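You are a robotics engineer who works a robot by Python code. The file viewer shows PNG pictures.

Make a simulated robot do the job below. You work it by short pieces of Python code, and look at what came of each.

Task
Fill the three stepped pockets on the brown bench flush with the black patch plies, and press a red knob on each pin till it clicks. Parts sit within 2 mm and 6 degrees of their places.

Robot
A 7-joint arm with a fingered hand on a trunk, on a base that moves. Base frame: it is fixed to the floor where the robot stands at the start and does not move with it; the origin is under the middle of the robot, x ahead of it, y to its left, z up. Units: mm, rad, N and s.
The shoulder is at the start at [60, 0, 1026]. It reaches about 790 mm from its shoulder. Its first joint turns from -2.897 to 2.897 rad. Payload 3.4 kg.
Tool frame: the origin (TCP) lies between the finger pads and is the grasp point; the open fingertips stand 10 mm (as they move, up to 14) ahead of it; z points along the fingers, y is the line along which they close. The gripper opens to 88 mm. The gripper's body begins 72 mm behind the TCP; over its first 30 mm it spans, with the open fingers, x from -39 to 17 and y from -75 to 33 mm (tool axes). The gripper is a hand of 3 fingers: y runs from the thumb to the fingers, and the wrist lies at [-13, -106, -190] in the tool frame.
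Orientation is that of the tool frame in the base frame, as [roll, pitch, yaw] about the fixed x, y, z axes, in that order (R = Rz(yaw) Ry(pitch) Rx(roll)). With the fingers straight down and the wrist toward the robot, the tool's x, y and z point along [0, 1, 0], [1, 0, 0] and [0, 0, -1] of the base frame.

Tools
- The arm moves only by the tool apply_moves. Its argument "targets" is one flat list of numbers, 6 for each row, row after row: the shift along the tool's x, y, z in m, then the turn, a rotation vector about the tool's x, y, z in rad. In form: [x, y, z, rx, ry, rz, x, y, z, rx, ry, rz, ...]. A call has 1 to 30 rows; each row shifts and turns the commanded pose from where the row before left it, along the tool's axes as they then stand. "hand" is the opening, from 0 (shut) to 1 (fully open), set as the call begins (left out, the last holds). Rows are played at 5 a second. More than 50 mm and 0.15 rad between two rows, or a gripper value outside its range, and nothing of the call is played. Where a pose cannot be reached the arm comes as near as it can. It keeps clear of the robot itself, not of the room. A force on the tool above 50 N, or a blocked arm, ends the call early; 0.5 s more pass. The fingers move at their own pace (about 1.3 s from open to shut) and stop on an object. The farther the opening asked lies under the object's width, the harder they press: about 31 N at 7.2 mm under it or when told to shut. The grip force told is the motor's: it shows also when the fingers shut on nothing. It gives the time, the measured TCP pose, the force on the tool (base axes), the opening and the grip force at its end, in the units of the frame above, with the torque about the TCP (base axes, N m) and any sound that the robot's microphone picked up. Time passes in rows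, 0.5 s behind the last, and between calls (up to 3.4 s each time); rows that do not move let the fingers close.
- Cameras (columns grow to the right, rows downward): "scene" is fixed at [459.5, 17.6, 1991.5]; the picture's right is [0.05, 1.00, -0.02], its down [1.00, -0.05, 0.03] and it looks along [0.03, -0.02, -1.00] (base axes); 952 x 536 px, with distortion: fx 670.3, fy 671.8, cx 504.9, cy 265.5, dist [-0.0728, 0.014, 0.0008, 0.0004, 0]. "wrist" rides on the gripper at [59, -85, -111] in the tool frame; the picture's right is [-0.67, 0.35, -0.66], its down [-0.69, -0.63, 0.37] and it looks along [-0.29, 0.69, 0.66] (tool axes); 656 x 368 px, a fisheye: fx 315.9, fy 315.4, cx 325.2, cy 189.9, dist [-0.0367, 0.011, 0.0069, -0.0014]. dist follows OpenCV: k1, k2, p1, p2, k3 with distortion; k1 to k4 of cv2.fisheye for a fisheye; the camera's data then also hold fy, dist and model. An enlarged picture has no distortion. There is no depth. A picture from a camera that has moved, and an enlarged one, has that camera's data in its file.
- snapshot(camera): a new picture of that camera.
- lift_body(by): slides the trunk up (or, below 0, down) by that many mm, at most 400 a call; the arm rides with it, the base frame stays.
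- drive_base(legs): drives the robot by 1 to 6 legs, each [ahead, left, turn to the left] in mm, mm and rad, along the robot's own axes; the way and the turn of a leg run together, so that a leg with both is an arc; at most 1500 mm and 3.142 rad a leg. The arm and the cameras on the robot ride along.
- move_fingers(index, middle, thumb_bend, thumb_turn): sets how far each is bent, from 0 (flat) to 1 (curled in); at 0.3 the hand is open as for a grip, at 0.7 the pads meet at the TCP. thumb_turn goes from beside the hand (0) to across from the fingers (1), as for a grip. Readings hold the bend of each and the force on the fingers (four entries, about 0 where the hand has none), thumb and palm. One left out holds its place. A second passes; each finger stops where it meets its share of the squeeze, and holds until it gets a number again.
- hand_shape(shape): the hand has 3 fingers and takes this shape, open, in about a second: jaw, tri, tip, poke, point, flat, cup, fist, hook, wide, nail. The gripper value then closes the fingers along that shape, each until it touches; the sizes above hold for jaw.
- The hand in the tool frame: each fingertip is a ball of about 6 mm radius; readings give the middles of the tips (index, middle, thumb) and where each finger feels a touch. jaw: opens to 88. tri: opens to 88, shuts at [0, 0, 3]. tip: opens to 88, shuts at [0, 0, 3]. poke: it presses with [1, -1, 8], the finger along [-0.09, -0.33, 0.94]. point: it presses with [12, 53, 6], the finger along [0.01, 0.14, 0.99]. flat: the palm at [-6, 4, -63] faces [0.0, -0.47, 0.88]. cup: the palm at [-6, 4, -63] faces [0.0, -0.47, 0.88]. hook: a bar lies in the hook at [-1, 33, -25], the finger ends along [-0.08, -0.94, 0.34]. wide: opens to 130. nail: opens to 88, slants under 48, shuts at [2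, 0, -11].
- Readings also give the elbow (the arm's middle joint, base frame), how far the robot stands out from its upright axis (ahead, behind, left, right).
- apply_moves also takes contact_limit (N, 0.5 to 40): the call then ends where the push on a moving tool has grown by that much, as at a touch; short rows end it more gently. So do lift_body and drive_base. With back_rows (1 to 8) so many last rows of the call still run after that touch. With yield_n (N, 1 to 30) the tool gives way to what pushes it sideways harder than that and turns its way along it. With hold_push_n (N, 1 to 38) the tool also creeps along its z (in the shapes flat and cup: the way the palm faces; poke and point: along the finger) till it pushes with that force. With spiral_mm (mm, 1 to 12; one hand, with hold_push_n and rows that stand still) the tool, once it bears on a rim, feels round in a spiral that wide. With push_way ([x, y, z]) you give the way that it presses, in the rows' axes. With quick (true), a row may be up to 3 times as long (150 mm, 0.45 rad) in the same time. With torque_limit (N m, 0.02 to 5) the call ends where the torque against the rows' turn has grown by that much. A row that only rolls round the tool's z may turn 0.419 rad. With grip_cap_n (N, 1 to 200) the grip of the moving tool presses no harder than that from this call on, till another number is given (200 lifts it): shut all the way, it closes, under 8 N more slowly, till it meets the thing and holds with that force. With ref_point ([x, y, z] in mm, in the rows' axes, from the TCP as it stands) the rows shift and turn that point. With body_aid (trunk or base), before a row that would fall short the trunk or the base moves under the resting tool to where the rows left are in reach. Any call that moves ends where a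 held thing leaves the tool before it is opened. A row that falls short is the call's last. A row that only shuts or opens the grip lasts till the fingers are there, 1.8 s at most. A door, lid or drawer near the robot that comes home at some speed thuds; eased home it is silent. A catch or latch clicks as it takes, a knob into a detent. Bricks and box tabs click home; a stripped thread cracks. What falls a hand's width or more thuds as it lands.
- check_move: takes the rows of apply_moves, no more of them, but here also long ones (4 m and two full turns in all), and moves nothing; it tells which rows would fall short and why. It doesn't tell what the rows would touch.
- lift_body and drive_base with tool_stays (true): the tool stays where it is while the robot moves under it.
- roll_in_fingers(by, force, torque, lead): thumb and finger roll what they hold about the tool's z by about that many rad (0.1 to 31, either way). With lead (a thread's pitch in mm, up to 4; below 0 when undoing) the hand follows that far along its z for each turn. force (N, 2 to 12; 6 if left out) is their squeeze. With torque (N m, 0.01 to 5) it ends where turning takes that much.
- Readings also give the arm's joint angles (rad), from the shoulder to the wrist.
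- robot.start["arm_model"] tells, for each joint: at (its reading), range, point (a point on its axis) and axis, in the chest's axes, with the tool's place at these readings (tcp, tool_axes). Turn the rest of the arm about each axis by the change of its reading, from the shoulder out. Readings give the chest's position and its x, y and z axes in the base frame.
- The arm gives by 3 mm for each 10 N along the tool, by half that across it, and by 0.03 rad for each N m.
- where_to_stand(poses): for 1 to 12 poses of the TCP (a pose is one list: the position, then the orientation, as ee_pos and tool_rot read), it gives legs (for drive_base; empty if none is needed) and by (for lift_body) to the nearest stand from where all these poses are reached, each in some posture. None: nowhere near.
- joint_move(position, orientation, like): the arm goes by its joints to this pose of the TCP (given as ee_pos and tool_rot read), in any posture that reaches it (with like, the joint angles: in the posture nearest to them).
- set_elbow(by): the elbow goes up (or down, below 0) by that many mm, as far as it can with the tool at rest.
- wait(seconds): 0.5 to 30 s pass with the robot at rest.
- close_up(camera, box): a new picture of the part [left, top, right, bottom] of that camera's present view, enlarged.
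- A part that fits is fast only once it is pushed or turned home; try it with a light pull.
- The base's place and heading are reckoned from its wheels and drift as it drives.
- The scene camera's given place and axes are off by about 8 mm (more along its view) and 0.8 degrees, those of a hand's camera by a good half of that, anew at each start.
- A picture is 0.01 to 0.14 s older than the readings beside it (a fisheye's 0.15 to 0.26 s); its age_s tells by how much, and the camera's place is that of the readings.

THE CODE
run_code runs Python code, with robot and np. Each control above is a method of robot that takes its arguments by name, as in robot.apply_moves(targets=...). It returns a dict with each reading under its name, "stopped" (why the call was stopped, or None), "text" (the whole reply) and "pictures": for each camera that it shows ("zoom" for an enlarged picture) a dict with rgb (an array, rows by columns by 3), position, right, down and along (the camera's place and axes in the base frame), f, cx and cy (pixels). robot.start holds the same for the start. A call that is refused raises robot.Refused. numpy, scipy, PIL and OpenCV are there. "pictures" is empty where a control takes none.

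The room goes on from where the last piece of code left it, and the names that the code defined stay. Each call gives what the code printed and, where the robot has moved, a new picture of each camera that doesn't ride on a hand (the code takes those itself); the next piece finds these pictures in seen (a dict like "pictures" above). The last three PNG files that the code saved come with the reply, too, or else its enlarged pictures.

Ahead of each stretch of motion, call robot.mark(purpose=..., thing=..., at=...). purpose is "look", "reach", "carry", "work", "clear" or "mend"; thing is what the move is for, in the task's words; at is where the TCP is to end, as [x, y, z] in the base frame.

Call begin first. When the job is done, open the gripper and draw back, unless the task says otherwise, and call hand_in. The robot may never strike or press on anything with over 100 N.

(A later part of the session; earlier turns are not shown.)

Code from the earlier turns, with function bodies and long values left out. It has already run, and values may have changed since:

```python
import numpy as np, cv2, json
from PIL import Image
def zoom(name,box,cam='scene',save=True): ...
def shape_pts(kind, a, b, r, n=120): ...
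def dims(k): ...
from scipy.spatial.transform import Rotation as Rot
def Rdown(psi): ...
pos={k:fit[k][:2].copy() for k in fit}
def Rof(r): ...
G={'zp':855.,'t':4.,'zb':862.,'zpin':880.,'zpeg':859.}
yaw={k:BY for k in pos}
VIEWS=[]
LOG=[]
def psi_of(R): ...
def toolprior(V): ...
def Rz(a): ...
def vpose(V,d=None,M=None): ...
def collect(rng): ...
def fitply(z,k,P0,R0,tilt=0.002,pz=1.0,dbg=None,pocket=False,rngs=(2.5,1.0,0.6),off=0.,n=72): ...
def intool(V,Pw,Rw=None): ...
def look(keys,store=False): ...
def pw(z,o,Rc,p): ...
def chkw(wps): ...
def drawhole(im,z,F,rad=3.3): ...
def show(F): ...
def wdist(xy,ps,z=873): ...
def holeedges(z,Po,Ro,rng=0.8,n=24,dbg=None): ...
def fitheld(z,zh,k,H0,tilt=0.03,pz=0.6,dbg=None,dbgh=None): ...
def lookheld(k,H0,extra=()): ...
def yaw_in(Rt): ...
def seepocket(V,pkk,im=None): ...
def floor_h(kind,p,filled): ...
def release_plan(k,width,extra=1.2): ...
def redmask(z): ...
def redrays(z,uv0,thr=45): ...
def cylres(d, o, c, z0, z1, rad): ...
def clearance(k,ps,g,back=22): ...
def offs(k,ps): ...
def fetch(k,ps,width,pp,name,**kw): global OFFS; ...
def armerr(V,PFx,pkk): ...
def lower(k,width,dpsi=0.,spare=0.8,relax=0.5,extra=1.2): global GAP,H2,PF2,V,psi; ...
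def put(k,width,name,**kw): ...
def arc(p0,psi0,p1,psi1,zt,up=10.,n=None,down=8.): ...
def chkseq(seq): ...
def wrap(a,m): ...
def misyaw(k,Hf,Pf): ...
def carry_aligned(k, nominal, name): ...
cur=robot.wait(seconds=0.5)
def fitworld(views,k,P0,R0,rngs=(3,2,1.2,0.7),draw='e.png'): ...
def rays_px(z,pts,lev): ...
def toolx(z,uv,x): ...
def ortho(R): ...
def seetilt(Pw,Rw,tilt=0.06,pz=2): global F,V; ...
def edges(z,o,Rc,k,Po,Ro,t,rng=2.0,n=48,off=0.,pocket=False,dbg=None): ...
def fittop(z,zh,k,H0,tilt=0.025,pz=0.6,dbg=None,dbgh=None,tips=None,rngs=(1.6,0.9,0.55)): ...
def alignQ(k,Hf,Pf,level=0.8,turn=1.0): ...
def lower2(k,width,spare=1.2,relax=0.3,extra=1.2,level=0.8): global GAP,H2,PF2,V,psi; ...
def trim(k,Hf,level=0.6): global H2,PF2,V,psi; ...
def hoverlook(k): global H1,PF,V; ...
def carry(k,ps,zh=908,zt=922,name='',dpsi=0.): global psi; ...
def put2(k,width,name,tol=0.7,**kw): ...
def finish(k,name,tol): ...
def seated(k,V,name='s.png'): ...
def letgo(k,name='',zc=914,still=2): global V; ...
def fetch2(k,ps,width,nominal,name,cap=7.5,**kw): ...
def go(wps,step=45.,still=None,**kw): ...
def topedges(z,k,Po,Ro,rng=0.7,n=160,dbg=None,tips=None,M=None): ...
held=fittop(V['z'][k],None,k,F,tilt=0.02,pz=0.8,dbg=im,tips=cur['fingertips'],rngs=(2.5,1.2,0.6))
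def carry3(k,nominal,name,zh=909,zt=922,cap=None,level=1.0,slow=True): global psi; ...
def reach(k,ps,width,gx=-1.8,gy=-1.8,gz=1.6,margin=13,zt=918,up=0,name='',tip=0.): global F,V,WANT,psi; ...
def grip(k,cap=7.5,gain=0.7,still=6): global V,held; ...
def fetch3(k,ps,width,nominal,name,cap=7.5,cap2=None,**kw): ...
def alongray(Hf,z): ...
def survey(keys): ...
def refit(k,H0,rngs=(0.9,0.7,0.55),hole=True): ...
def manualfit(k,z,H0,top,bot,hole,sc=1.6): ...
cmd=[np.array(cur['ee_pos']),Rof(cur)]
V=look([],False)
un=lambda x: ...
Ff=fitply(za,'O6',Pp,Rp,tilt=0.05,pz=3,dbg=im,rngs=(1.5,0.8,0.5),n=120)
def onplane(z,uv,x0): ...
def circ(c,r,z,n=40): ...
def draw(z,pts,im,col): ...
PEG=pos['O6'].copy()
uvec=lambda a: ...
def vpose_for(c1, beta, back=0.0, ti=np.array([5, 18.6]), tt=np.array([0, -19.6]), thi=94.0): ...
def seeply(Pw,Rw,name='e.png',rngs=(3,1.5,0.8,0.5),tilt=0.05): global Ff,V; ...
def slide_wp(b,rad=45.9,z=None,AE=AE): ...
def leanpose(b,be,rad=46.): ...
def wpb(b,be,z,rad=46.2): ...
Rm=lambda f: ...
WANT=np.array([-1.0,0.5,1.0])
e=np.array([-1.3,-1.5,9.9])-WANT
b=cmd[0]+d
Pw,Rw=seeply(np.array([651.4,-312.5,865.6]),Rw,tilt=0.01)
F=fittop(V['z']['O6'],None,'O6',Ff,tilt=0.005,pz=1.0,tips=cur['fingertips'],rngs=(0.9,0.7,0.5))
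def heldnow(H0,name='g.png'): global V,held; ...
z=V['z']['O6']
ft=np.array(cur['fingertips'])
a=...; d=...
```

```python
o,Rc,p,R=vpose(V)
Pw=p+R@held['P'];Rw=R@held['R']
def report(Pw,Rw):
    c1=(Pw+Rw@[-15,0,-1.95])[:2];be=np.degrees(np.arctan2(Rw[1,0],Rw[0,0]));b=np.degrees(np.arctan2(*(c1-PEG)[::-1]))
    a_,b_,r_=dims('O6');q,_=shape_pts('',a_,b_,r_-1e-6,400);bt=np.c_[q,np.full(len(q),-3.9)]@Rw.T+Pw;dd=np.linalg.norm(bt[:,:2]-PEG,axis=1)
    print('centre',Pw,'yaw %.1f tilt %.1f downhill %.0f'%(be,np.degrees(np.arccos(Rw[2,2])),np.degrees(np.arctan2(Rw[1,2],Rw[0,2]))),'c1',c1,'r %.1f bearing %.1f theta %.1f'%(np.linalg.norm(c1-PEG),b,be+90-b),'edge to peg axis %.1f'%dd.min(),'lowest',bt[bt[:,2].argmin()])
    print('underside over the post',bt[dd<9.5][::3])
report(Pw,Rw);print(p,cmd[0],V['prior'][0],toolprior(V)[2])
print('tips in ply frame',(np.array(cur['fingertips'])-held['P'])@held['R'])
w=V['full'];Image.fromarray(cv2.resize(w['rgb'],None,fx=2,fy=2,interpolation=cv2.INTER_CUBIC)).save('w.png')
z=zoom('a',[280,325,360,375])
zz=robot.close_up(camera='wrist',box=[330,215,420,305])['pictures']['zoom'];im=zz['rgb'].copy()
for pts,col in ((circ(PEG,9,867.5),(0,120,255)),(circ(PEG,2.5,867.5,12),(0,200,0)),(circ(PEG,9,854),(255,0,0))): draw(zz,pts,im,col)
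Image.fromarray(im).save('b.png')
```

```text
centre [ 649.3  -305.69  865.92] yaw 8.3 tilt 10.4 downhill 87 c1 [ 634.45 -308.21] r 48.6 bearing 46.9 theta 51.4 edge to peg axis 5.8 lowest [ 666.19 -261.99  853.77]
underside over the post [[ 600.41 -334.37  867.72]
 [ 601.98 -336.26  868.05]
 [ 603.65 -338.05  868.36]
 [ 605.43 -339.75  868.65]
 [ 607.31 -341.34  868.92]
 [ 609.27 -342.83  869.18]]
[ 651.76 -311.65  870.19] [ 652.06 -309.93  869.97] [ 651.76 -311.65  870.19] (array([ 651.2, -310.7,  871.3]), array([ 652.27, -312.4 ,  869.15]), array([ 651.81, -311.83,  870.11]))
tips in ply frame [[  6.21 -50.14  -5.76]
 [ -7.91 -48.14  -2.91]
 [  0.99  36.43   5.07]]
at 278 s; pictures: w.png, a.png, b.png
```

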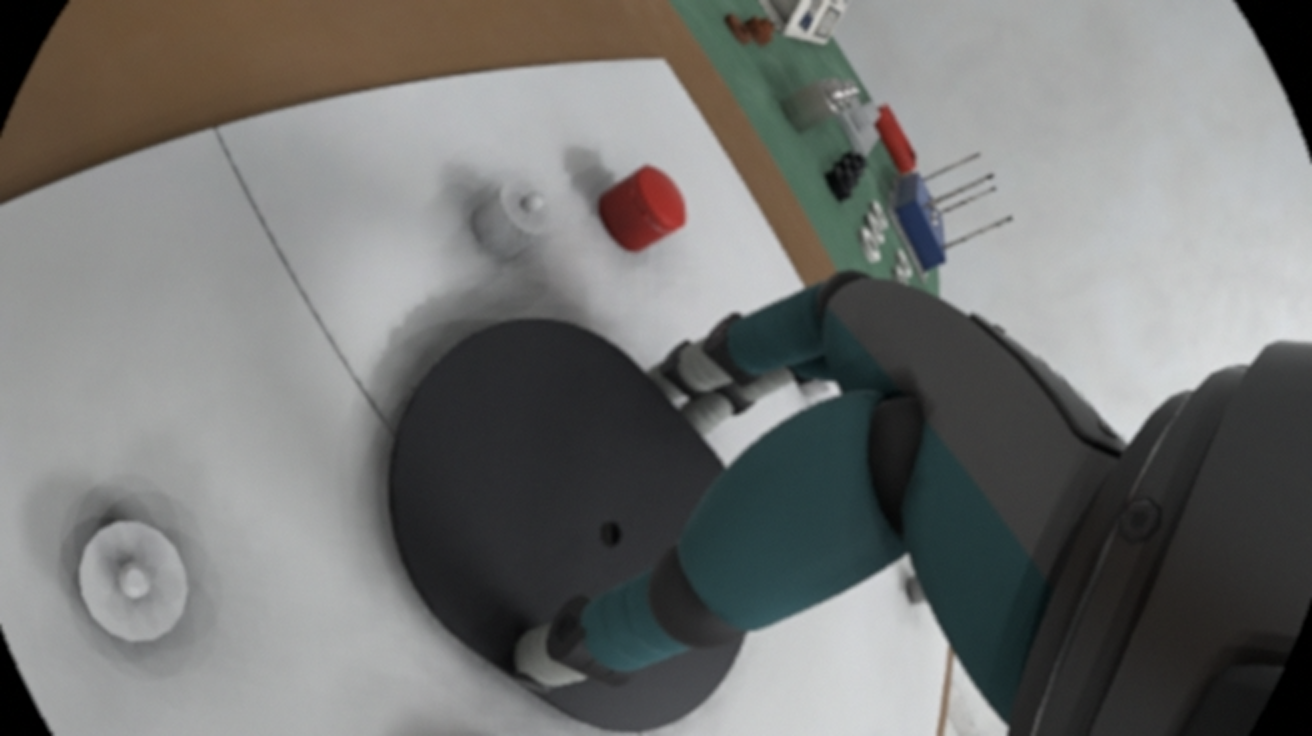

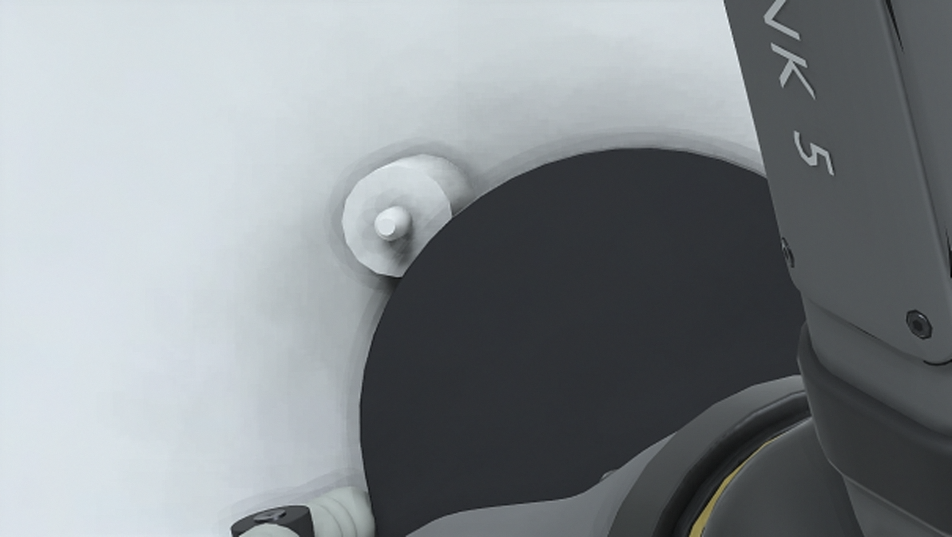

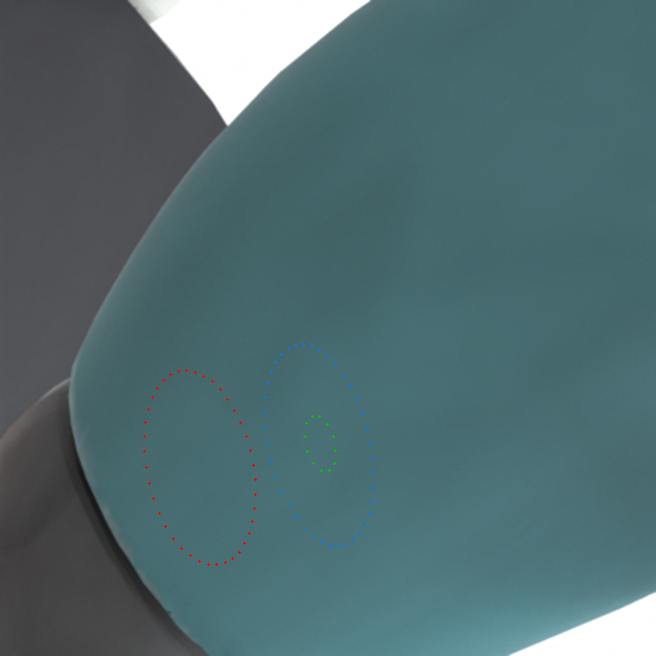

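```python
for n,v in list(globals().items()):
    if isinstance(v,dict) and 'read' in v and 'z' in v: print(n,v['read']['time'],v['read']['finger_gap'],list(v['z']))
for i,(p_,R_,kw,r) in enumerate(LOG):
    if kw.get('hand',1)==0 or 'grip_cap_n' in kw:
        pr=LOG[i-1][3]
        if r['finger_gap']>55: print('%.0f'%r['time'],kw,'gap',pr['finger_gap'],'->',r['finger_gap'],'F',r['force'],r.get('mean force'),'dpos',np.round(np.array(r['ee_pos'])-pr['ee_pos']-(p_-LOG[i-1][0]),1),'dcmd',np.round(p_-LOG[i-1][0],1),'bend',r['bend'][:3],'tips',r['fingertips'],'touch',r.get('touch'))
for j in (8,9,14,15,18,20,21):
    v=VIEWS[j];k=list(v['z'])[0];P0,R0=intool(v,np.r_[pos[k],G['zp']],Rz(yaw[k]));print(k,dims(k),'pose',P0,'fit',fitply(v['z'][k],k,P0,R0)['P'])
```

```text
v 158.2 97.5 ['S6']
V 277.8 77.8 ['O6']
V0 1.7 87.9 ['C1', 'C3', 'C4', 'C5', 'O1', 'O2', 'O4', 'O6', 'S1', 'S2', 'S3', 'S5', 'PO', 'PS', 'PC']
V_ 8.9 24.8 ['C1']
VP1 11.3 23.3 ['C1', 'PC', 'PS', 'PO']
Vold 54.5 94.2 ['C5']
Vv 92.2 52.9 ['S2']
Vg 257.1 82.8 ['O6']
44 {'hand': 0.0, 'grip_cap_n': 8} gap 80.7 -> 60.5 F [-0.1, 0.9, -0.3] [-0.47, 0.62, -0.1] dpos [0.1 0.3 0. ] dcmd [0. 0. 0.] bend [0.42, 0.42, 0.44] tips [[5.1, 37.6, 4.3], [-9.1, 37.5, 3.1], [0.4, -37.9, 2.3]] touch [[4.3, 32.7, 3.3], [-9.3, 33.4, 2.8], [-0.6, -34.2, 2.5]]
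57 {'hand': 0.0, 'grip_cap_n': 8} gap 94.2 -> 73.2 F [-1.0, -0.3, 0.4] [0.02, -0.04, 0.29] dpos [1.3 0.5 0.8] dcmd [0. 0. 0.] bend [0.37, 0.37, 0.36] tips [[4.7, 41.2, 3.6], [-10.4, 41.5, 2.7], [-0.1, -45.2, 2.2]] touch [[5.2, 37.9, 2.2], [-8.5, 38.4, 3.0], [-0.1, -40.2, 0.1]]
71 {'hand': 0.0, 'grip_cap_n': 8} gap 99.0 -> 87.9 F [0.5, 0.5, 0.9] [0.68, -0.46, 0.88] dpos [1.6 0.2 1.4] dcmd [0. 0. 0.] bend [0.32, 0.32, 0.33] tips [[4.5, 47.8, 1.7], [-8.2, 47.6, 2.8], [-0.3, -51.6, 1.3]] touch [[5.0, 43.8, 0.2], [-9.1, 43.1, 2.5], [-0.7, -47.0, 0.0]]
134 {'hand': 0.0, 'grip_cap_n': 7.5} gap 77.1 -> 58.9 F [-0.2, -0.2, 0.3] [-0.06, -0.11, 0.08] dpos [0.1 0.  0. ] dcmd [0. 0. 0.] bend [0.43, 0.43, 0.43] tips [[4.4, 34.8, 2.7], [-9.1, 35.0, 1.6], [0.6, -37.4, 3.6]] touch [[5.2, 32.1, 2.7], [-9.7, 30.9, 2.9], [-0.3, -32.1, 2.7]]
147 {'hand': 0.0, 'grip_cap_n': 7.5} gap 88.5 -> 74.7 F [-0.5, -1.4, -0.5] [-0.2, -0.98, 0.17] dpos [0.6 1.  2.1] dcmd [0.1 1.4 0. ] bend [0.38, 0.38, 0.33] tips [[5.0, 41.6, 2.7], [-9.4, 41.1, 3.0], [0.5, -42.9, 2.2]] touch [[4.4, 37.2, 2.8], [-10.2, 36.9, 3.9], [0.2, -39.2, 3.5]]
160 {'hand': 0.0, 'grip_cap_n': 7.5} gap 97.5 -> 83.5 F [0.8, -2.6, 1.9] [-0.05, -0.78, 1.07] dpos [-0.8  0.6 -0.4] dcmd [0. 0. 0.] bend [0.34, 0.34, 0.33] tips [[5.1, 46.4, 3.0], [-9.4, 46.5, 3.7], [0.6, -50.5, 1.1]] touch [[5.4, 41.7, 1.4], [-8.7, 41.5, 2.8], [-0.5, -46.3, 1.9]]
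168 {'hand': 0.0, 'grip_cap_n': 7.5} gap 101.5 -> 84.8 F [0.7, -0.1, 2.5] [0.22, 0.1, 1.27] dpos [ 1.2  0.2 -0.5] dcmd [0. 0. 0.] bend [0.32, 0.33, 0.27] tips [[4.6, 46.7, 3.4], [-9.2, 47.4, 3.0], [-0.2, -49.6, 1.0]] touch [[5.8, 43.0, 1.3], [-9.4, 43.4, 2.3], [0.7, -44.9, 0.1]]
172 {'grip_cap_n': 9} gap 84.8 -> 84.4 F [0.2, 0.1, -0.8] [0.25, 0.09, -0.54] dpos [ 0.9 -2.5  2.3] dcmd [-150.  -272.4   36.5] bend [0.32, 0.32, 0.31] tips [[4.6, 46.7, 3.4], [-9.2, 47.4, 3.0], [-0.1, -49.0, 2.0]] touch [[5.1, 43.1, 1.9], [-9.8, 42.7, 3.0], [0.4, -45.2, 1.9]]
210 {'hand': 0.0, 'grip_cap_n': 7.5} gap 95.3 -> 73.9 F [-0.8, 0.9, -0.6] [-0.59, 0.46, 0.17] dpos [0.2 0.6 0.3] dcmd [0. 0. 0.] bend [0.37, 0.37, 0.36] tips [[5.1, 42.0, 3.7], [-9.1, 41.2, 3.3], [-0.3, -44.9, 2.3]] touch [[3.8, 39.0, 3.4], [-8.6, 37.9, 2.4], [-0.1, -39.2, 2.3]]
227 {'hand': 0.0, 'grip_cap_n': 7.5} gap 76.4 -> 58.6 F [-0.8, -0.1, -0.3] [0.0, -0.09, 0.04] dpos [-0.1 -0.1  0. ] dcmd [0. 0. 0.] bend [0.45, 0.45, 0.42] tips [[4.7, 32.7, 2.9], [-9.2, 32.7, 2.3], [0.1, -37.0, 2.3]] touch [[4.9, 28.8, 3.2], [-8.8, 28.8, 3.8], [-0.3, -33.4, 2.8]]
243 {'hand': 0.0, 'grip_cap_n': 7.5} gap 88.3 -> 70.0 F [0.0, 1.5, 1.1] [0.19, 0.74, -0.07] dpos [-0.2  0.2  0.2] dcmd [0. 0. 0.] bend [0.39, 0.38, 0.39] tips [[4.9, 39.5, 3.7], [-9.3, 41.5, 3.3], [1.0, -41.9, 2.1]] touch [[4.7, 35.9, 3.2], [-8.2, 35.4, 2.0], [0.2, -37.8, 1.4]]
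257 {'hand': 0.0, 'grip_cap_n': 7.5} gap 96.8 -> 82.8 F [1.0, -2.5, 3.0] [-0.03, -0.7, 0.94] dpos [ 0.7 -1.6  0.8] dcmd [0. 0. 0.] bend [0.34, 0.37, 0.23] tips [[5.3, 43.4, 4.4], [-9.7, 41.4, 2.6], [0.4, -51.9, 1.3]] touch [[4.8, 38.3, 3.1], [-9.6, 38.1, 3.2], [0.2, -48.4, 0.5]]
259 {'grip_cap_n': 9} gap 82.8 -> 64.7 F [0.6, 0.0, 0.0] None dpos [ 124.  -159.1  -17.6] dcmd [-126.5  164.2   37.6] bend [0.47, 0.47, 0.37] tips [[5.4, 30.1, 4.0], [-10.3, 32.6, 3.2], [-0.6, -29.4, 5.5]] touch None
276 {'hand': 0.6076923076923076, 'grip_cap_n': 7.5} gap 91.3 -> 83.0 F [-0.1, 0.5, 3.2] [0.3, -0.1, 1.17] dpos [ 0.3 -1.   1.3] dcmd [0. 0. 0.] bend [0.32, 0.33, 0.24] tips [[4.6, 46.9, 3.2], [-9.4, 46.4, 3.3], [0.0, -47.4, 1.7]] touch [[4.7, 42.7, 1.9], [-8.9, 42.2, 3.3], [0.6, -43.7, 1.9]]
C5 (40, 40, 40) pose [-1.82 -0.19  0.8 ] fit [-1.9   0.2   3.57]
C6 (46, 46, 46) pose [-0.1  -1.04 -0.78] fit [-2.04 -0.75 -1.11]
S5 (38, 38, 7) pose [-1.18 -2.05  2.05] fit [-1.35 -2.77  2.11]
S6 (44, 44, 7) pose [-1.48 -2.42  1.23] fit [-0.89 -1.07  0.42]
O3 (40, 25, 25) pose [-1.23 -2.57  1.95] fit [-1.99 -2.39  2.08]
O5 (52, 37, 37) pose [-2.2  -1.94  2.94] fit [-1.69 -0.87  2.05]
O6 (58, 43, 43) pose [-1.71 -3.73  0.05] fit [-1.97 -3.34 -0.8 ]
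at 278 s; pictures: none, as the robot has not moved
```

```python
robot.mark(purpose='mend',thing='largest oval patch ply',at=[float(x) for x in cmd[0]+[-1.5,-4,5]])
p0=cmd[0].copy()
r=go([(*(p0+[-1.2,-3,0.5]),cmd[1]),(*(p0+[-1.5,-3.8,2.5]),cmd[1]),(*(p0+[-1.5,-3.8,5.5]),cmd[1])],still=0,contact_limit=6)
r=go([(*(cmd[0]+Rw@[-6,2,0]*[1,1,0]+[0,0,0.6]),cmd[1],3)],still=2,hand=92/130)
Pw,Rw=seeply(*leanpose(45,8.5,47.3),rngs=(5,3,1.5,0.8,0.5),tilt=0.03)
z=zoom('a',[280,325,360,375])
```

```text
t 278.8 pos [650.6, -313.6, 870.3] rot [3.068, 0.115, 0.133] F [0.0, -0.5, 1.1] gap 80.2 gf 0.0 tips [[5.0, 45.9, 3.9], [-8.9, 44.7, 3.0], [-0.4, -46.6, 2.0]] q [-2.126, -0.965, -2.189, 1.449, -1.58, 1.307, 1.73] elbow [349.9, -188.3, 1156.3] chestz 1024 stop stopped in row 3: the held thing left the tool; the commanded pose is now the measured one | ['finger forces: [0.1, 0.0, 0.1, 0.0, 1.2, 0.0]', 'touch: [-, -, [-0.7, -46.8, 8.2]]', "joints allow a turn about the tool's z of: [0.873, -2.443]", 'stopped in row 3: the held thing left the tool; the commanded pose is now the measured one']
   err [ 0.04  0.13 -5.17] mrad [-1.6   2.86  0.83]
t 280.3 pos [644.5, -313.2, 870.8] rot [3.066, 0.117, 0.132] F [0.0, -0.1, -0.3] gap 92.1 gf 0.1 tips [[4.9, 51.8, 1.5], [-8.9, 52.0, 1.5], [0.7, -53.1, -0.4]] q [-2.108, -0.949, -2.183, 1.484, -1.58, 1.302, 1.744] elbow [343.3, -185.6, 1161.5] chestz 1024 stop None | ['mean force: [-0.01, -0.16, 0.01]', 'finger forces: [0.1, 0.0, 0.1, 0.0, 0.1, 0.0]', "joints allow a turn about the tool's z of: [1.047, -2.443]"]
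   err [ 0.17 -0.55 -5.27] mrad [-3.83  4.58  0.06]
in tool P [  3.66 -11.08   4.32] x [ -2.09  -6.71  -0.74 -39.32 -16.58 -37.11] sd [0.05 0.08 0.14 2.61 3.64 5.5 ] n 67 rms 0.33
centre [ 646.7  -301.58  865.35] yaw 6.2 tilt 8.3 downhill 62 c1 [ 631.7  -303.45] r 50.5 bearing 52.9 theta 43.3 edge to peg axis 7.7 lowest 854.0 tcp [ 645.1  -312.61  870.87]
tips in ply frame [[  2.95 -62.88   0.11]
 [-10.83 -63.46   0.51]
 [ -3.9   41.69   6.57]]
at 280 s; pictures: scene, e.png, a.png
```

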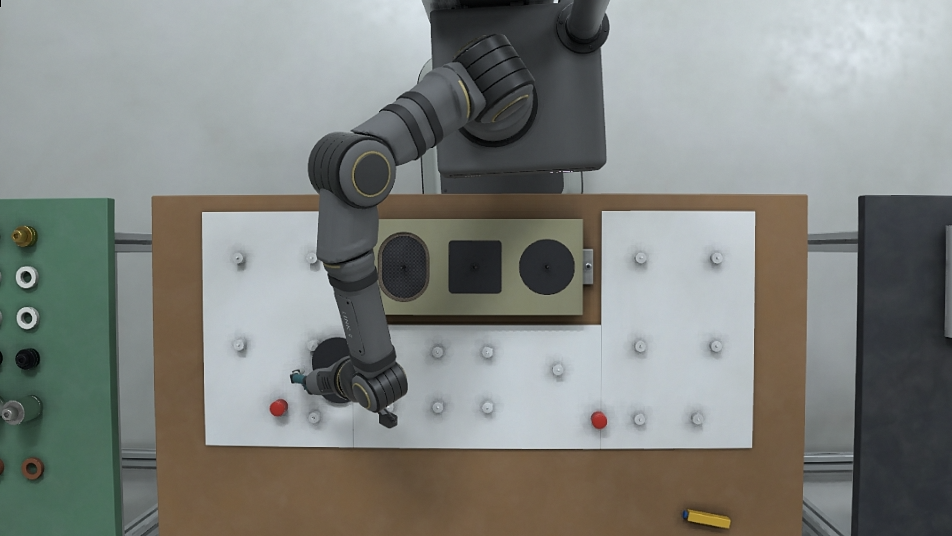

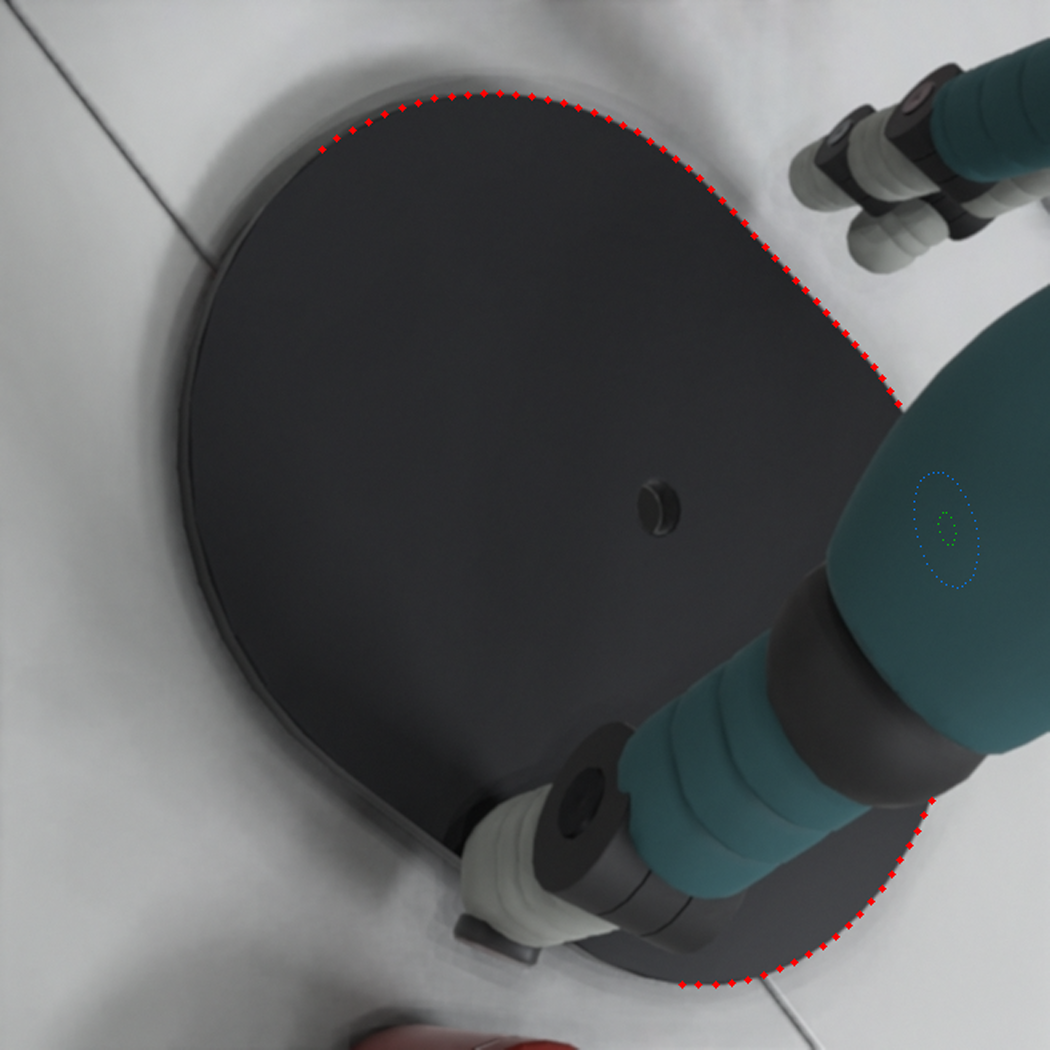

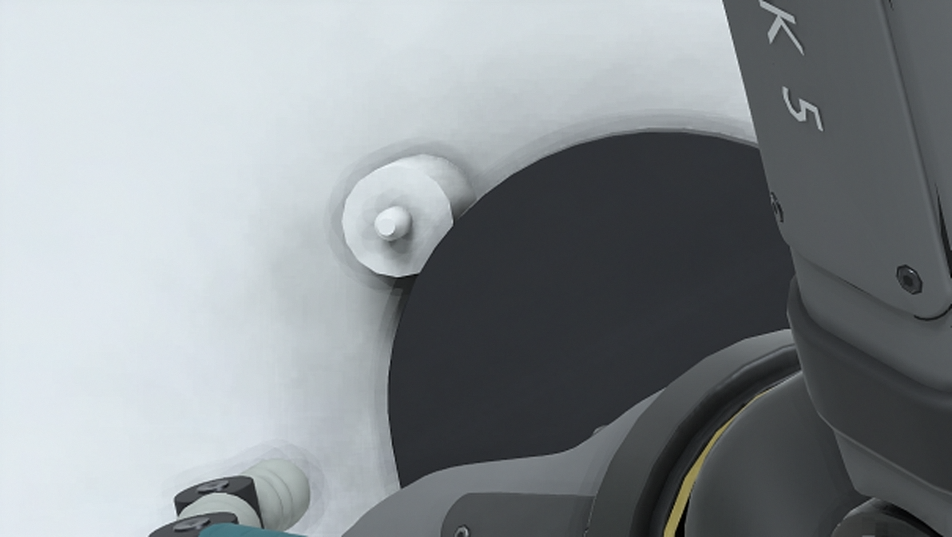

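```python
cmd=[np.array([644.5,-312.7,870.8]),Rof(LOG[-2][3])]
TH=np.array([0.3,-52.5,-0.3])
def tilted(psi_deg,down_deg,tau_deg):
    u=uvec(down_deg);return Rot.from_rotvec(np.radians(tau_deg)*np.array([-u[1],u[0],0])).as_matrix()@Rdown(np.radians(psi_deg))
o,Rc,p,R=vpose(V);th_now=p+R@TH;AE3=p-cmd[0];print(th_now,AE3)
Rk=cmd[1].copy()
t0=np.r_[644.2,-250.2,861.8]
d=t0-th_now
wps=[(*(cmd[0]+[0,-0.5,3]),Rk),(*(cmd[0]+d*[0.7,0.7,0]+[0,0,3]),Rk,5),(*(cmd[0]+d*[1,1,0]+[0,0,0.5]),Rk,5),(*(cmd[0]+d),Rk,3.5)]
print(np.array([x[:3] for x in wps]))
robot.mark(purpose='mend',thing='largest oval patch ply',at=[float(x) for x in wps[-1][:3]])
r=go(wps,contact_limit=3,still=2)
Pw,Rw=seeply(Pw,Rw,rngs=(4,2.5,1.5,0.8,0.5),tilt=0.03);o,Rc,p,R=vpose(V);print('thumb',p+R@TH)
```

```text
[ 638.06 -260.71  867.22] [0.6  0.09 0.07]
[[ 644.5  -313.2   873.8 ]
 [ 648.8  -305.34  873.8 ]
 [ 650.64 -302.19  871.3 ]
 [ 650.64 -302.19  865.38]]
t 282.5 pos [650.9, -301.9, 865.3] rot [3.066, 0.117, 0.132] F [0.4, -0.1, -0.5] gap 92.1 gf 0.0 tips [[4.9, 51.8, 1.5], [-8.9, 52.0, 1.5], [0.7, -53.1, -0.4]] q [-2.138, -0.963, -2.187, 1.48, -1.585, 1.316, 1.77] elbow [350.7, -185.9, 1156.5] chestz 1024 stop None | ['mean force: [-0.03, 0.26, -0.1]', 'finger forces: [0.1, 0.0, 0.1, 0.0, 0.1, 0.0]', "joints allow a turn about the tool's z of: [0.873, -2.443]"]
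   err [ 0.26  0.29 -0.08] mrad [-2.23  1.72 -0.77]
in tool P [-4.05  0.03  0.09] x [ 0.25  0.56  0.    5.02 -5.59  3.7 ] sd [0.03 0.06 0.11 1.71 2.51 4.52] n 72 rms 0.33
centre [ 647.02 -302.1   865.36] yaw 6.5 tilt 7.9 downhill 62 c1 [ 632.04 -304.02] r 50.3 bearing 52.2 theta 44.3 edge to peg axis 7.4 lowest 854.4 tcp [ 651.02 -301.53  864.99]
tips in ply frame [[ 10.   -51.47  -3.67]
 [ -3.79 -51.98  -3.2 ]
 [  3.64  53.17   2.34]]
thumb [ 644.01 -249.63  861.35]
at 283 s; pictures: scene, e.png
```

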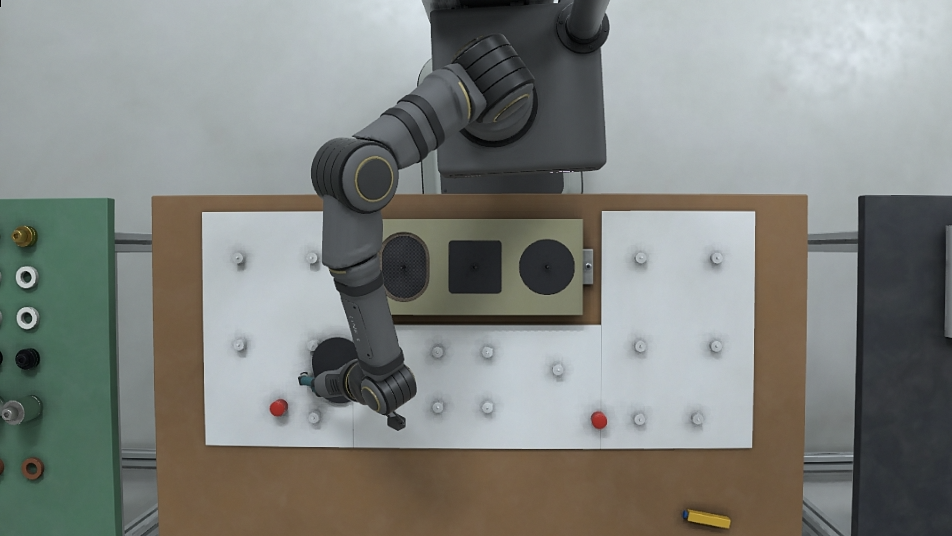

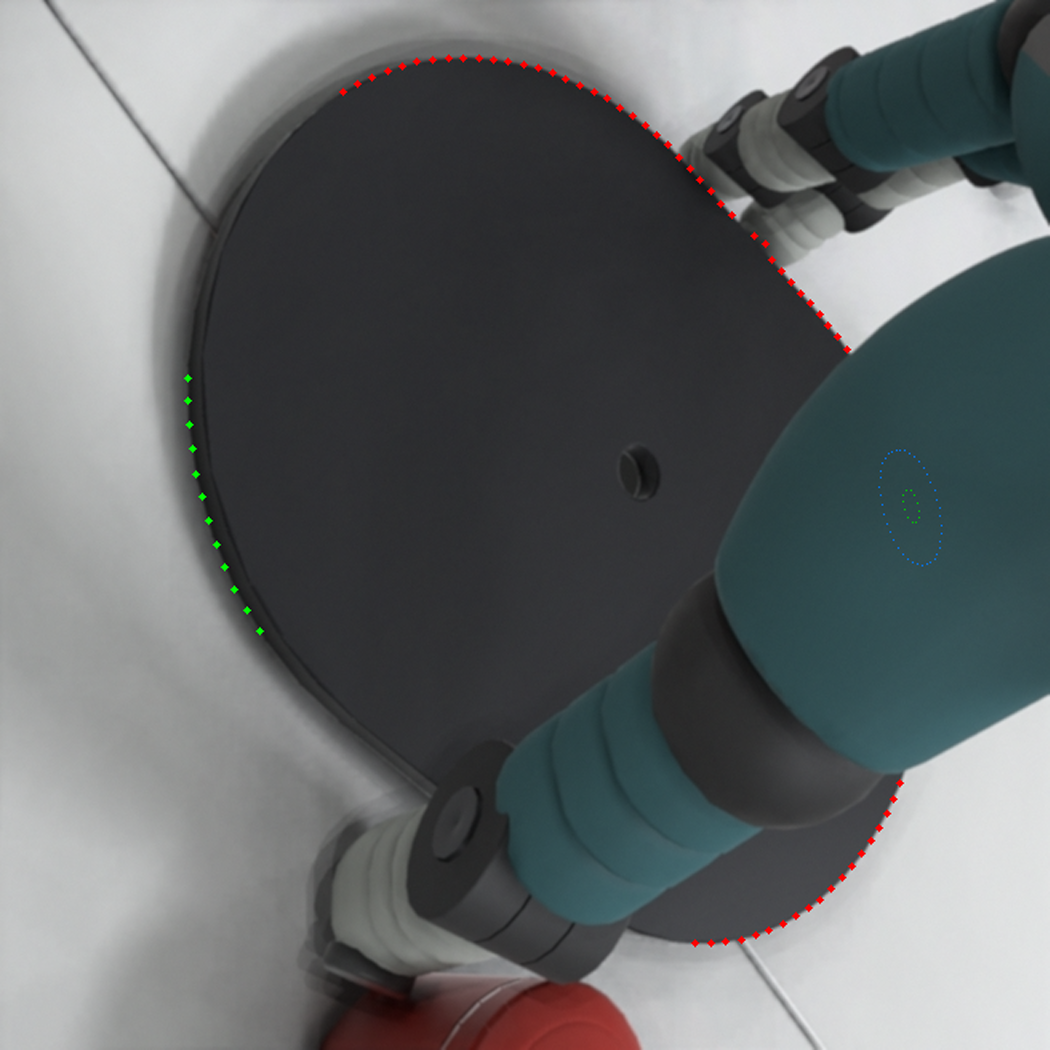

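```python
path=[((643.1,-260.7),8,40,7.6),((640.4,-264.6),11,39,7.5),((636.5,-269.7),16,38,7.4),((632.7,-274.9),21,36,7.2),((629.8,-280.0),26,34,7.1)]
wps=[]
for (x,y),be,dn,ta in path:
    Rk=tilted(be,dn,ta);wps.append((*(np.r_[x,y,861.7]-Rk@TH-[0.3,0.3,-0.3]),Rk,4))
print(np.array([x[:3] for x in wps]),chkw(wps))
robot.mark(purpose='mend',thing='largest oval patch ply',at=[float(x) for x in wps[-1][:3]])
r=go(wps,contact_limit=5,still=2)
if r['stopped']: cmd=[np.array(r['ee_pos']),Rof(r)]
psi=psi_of(cmd[1])
Pw,Rw=seeply(*leanpose(20,29,45.4),rngs=(7,5,3,1.5,0.8,0.5),tilt=0.1);o,Rc,p,R=vpose(V);print('thumb',p+R@TH)
z=zoom('a',[275,325,355,405])
```

```text
[[ 649.97 -312.9   865.42]
 [ 649.96 -316.38  864.95]
 [ 650.48 -320.47  864.27]
 [ 650.99 -324.28  863.44]
 [ 652.26 -327.61  862.64]] every row is in reach
t 285.1 pos [652.6, -326.9, 860.7] rot [3.127, 0.124, 0.454] F [-0.2, 0.6, 0.1] gap 89.6 gf 0.0 tips [[4.9, 51.8, 1.5], [-8.9, 52.0, 1.5], [0.4, -52.8, 0.5]] q [-1.981, -0.962, -2.133, 1.527, -1.613, 1.079, 1.445] elbow [319.7, -205.8, 1157.4] chestz 1024 stop None | ['mean force: [0.06, 0.25, -0.08]', 'finger forces: [0.0, 0.0, 0.0, 0.0, 0.1, 0.0]', "joints allow a turn about the tool's z of: [1.222, -1.92]"]
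   err [ 0.34  0.71 -1.94] mrad [1.88 2.35 0.94]
in tool P [ 6.26 -0.66 -4.06] x [   0.54    3.18   -0.04  -21.49    9.01 -141.07] sd [0.04 0.05 0.1  1.71 2.69 5.04] n 70 rms 0.50
centre [ 659.02 -323.53  865.13] yaw 20.9 tilt 7.5 downhill 30 c1 [ 644.9  -328.97] r 46.1 bearing 18.7 theta 92.2 edge to peg axis 3.3 lowest 853.7 tcp [ 653.31 -327.13  861.88]
tips in ply frame [[  3.29 -52.41  -5.25]
 [-10.43 -53.82  -5.35]
 [-10.37  51.4   -4.93]]
thumb [ 630.51 -279.84  861.37]
at 285 s; pictures: scene, e.png, a.png
```

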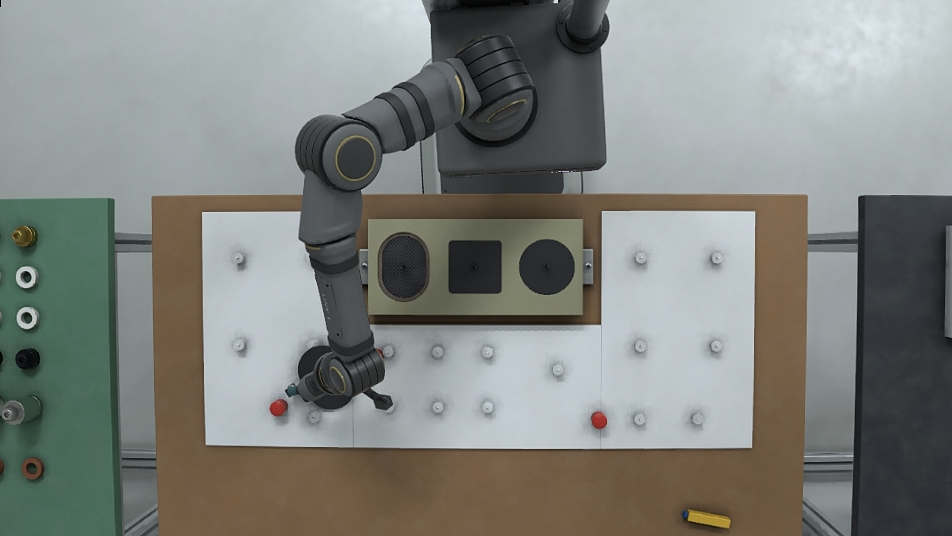

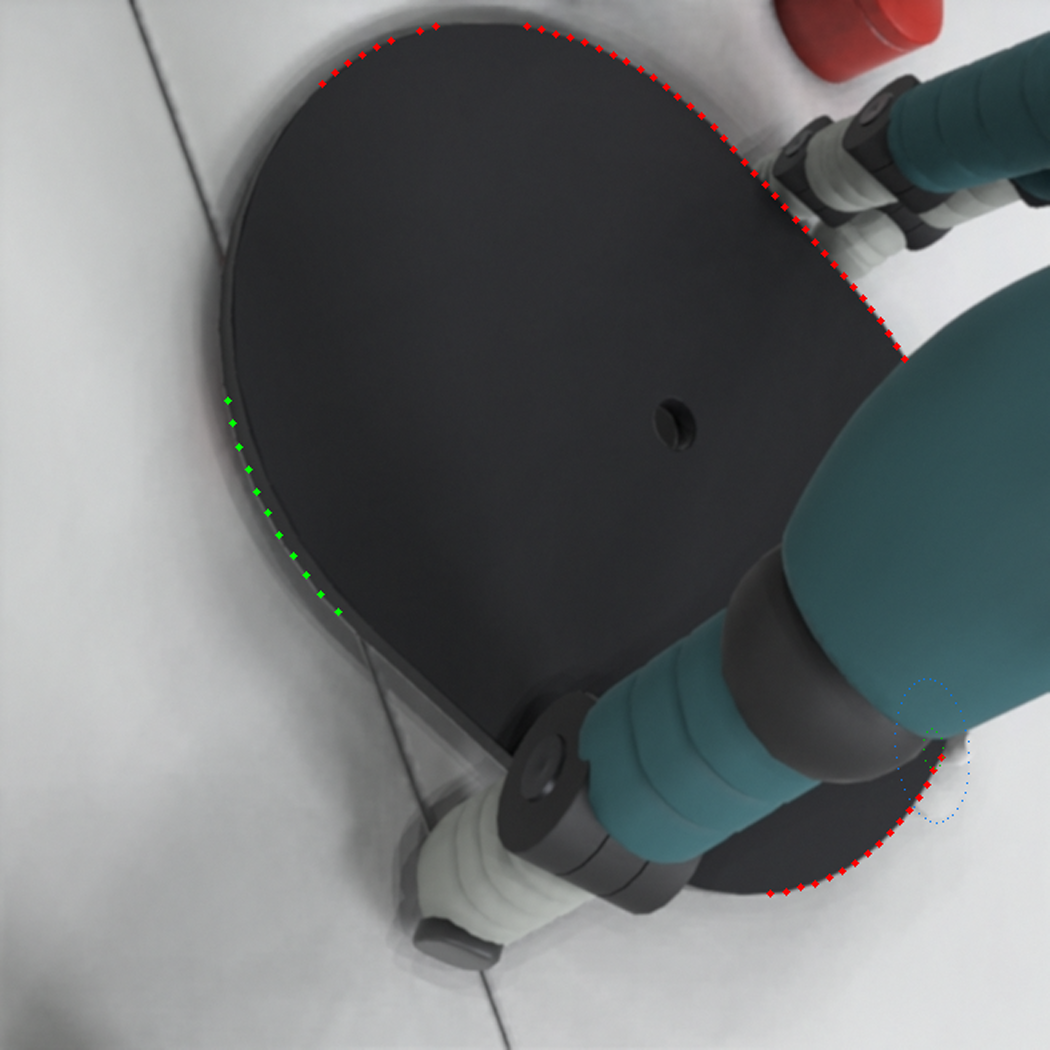

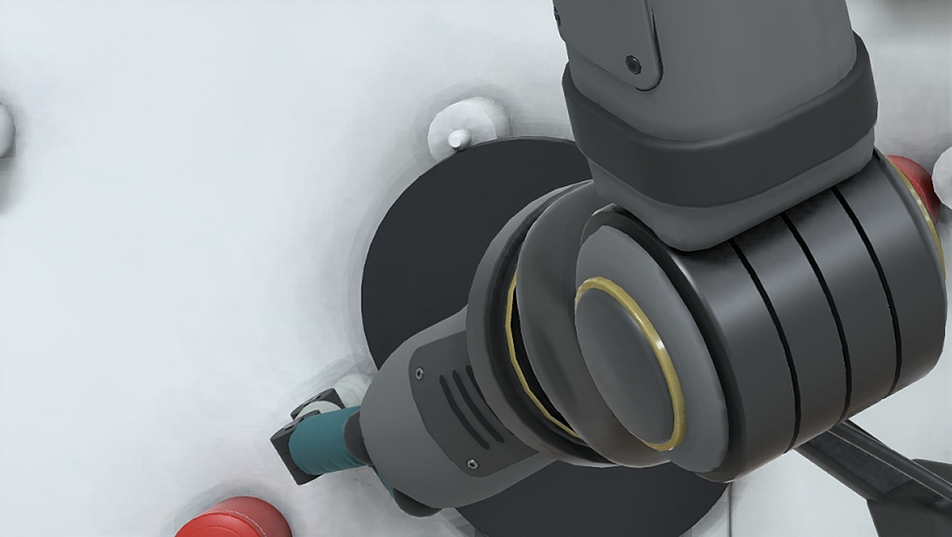

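```python
WANT=np.array([-1.0,0.3,-0.6]);Tl=Rot.from_rotvec([-0.017,0,0]).as_matrix()
Rg=Rw@np.diag([1,-1,-1.])@Tl;tg=Pw-Rg@WANT
dp=tg-p;dR=Rg@R.T
print(dp,np.degrees(Rot.from_matrix(dR).as_rotvec()))
Rn=dR@cmd[1];Rh=Rot.from_rotvec(0.35*Rot.from_matrix(dR).as_rotvec()).as_matrix()@cmd[1]
wps=[(*(cmd[0]+dp*[0.3,0.6,0.4]),Rh),(*(cmd[0]+dp),Rn,4)]
robot.mark(purpose='mend',thing='largest oval patch ply',at=[float(x) for x in wps[-1][:3]])
r=go(wps,contact_limit=4,still=2);psi=psi_of(cmd[1])
Pw,Rw=seeply(Pw,Rw,rngs=(4,2.5,1.5,0.8,0.5),tilt=0.03)
F=fittop(V['z']['O6'],None,'O6',Ff,tilt=0.005,pz=1.0,tips=cur['fingertips'],rngs=(0.9,0.7,0.5));print(show(F),np.degrees(Rot.from_matrix(F['R']@np.diag([1,-1,-1.])).as_rotvec()))
print('top at thumb, fingers',(F['P']+F['R']@[0,43,0]),(F['P']+F['R']@[0,-43,0]))
```

```text
[6.47 4.18 2.51] [-1.3  -0.19 -4.92]
t 286.7 pos [657.7, -322.9, 866.4] rot [3.105, 0.131, 0.364] F [-0.3, 0.3, -0.4] gap 89.6 gf 0.0 tips [[4.9, 51.8, 1.5], [-8.9, 52.0, 1.5], [0.4, -52.8, 0.5]] q [-2.046, -0.974, -2.152, 1.475, -1.611, 1.154, 1.517] elbow [333.3, -199.3, 1152.7] chestz 1024 stop None | ['mean force: [0.16, -0.06, 0.03]', 'finger forces: [0.1, 0.0, 0.1, 0.0, 0.1, 0.0]', "joints allow a turn about the tool's z of: [1.047, -2.094]"]
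   err [-1.03  0.53  1.24] mrad [ 2.05  3.3  -0.46]
in tool P [-0.64  0.09  0.05] x [-0.86 -0.02 -0.9  43.77 -1.94  0.27] sd [0.03 0.04 0.09 1.55 1.79 3.88] n 78 rms 0.42
centre [ 658.32 -323.75  866.13] yaw 20.9 tilt 7.4 downhill 10 c1 [ 644.17 -329.11] r 45.4 bearing 18.8 theta 92.1 edge to peg axis 2.6 lowest 854.8 tcp [ 658.88 -323.44  866.1 ]
tips in ply frame [[  5.54 -51.71   1.62]
 [ -8.26 -51.91   1.66]
 [  1.04  52.76  -3.6 ]]
P [-0.54 -0.26 -0.09] x [ 0.1  -0.35 -0.14 -4.07 -2.75  6.38] sd [0.03 0.04 0.08 1.25 1.64 3.  ] n 120 rms 0.33 [ 3.18  0.29 -0.36]
top at thumb, fingers [ -0.82 -43.2   -2.47] [-0.26 42.67  2.3 ]
at 287 s; pictures: scene, e.png
```

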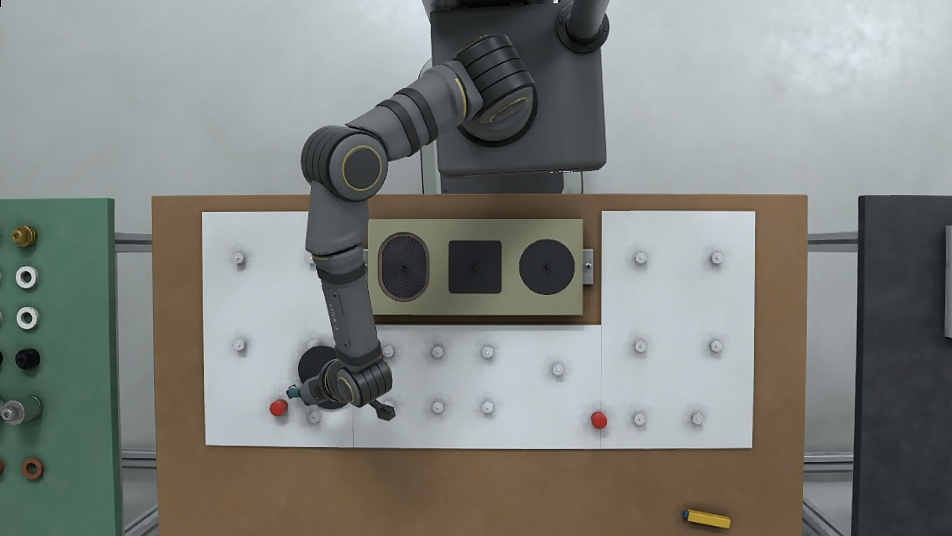

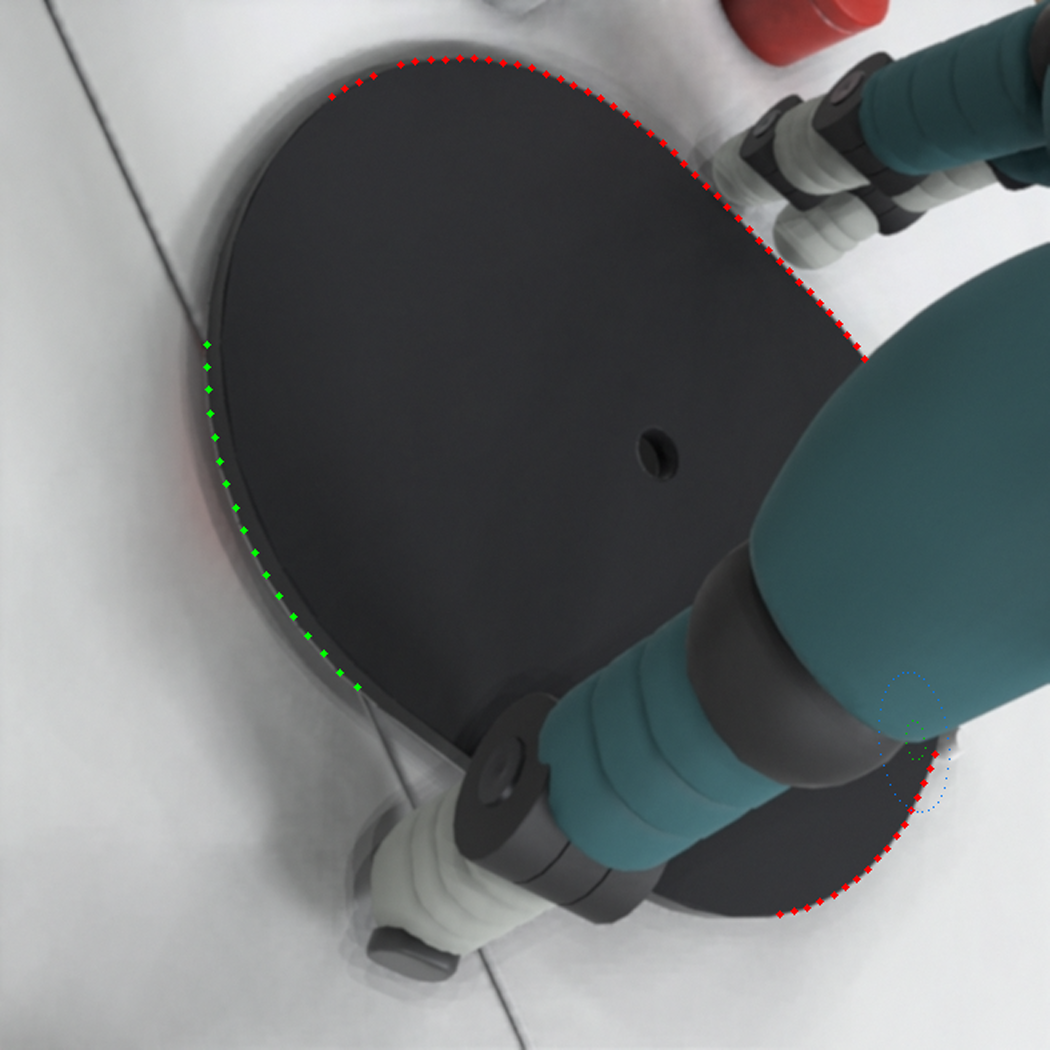

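```python
Rn=cmd[1]@Rot.from_rotvec([0.0345,0,0]).as_matrix()
r=go([(*(cmd[0]+cmd[1]@[0,-0.3,0.6]),Rn)],contact_limit=4,still=2)
Pw,Rw=seeply(Pw,Rw,rngs=(3,1.5,0.8,0.5),tilt=0.03)
F=fittop(V['z']['O6'],None,'O6',Ff,tilt=0.005,pz=1.0,tips=cur['fingertips'],rngs=(0.9,0.7,0.5));print(show(F),np.degrees(Rot.from_matrix(F['R']@np.diag([1,-1,-1.])).as_rotvec()))
print('top at thumb, fingers',(F['P']+F['R']@[0,43,0]),(F['P']+F['R']@[0,-43,0]))
```

```text
t 287.9 pos [658.6, -322.1, 863.9] rot [3.134, 0.127, 0.361] F [-0.4, 0.3, 0.0] gap 89.6 gf 0.1 tips [[4.9, 51.8, 1.5], [-8.9, 52.0, 1.5], [0.4, -52.8, 0.5]] q [-2.044, -0.986, -2.143, 1.452, -1.585, 1.162, 1.491] elbow [336.7, -201.4, 1152.8] chestz 1024 stop None | ['mean force: [-0.11, 0.06, -0.17]', 'finger forces: [0.0, 0.1, 0.0, 0.0, 0.0, 0.0]', "joints allow a turn about the tool's z of: [1.047, -2.094]"]
   err [ 0.04  1.1  -0.65] mrad [-1.62 -2.37 -2.75]
in tool P [-0.56  0.69 -0.96] x [ 0.76 -0.16  0.65  1.36 -1.74  3.39] sd [0.03 0.05 0.1  1.67 2.   4.24] n 77 rms 0.47
centre [ 658.89 -323.36  865.39] yaw 21.1 tilt 7.4 downhill 10 c1 [ 644.76 -328.77] r 46.0 bearing 19.0 theta 92.1 edge to peg axis 3.2 lowest 854.1 tcp [ 659.06 -322.57  864.36]
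tips in ply frame [[  5.07 -51.2   -0.82]
 [ -8.73 -51.3   -0.81]
 [  1.37  53.41  -3.18]]
P [-0.47  0.35 -1.05] x [ 0.1  -0.34 -0.08 -4.54 -2.34  3.87] sd [0.03 0.04 0.08 1.36 1.64 2.91] n 113 rms 0.33 [ 1.58  0.13 -0.66]
top at thumb, fingers [ -0.96 -42.63  -2.23] [ 0.03 43.33  0.14]
at 288 s; pictures: scene, e.png
```

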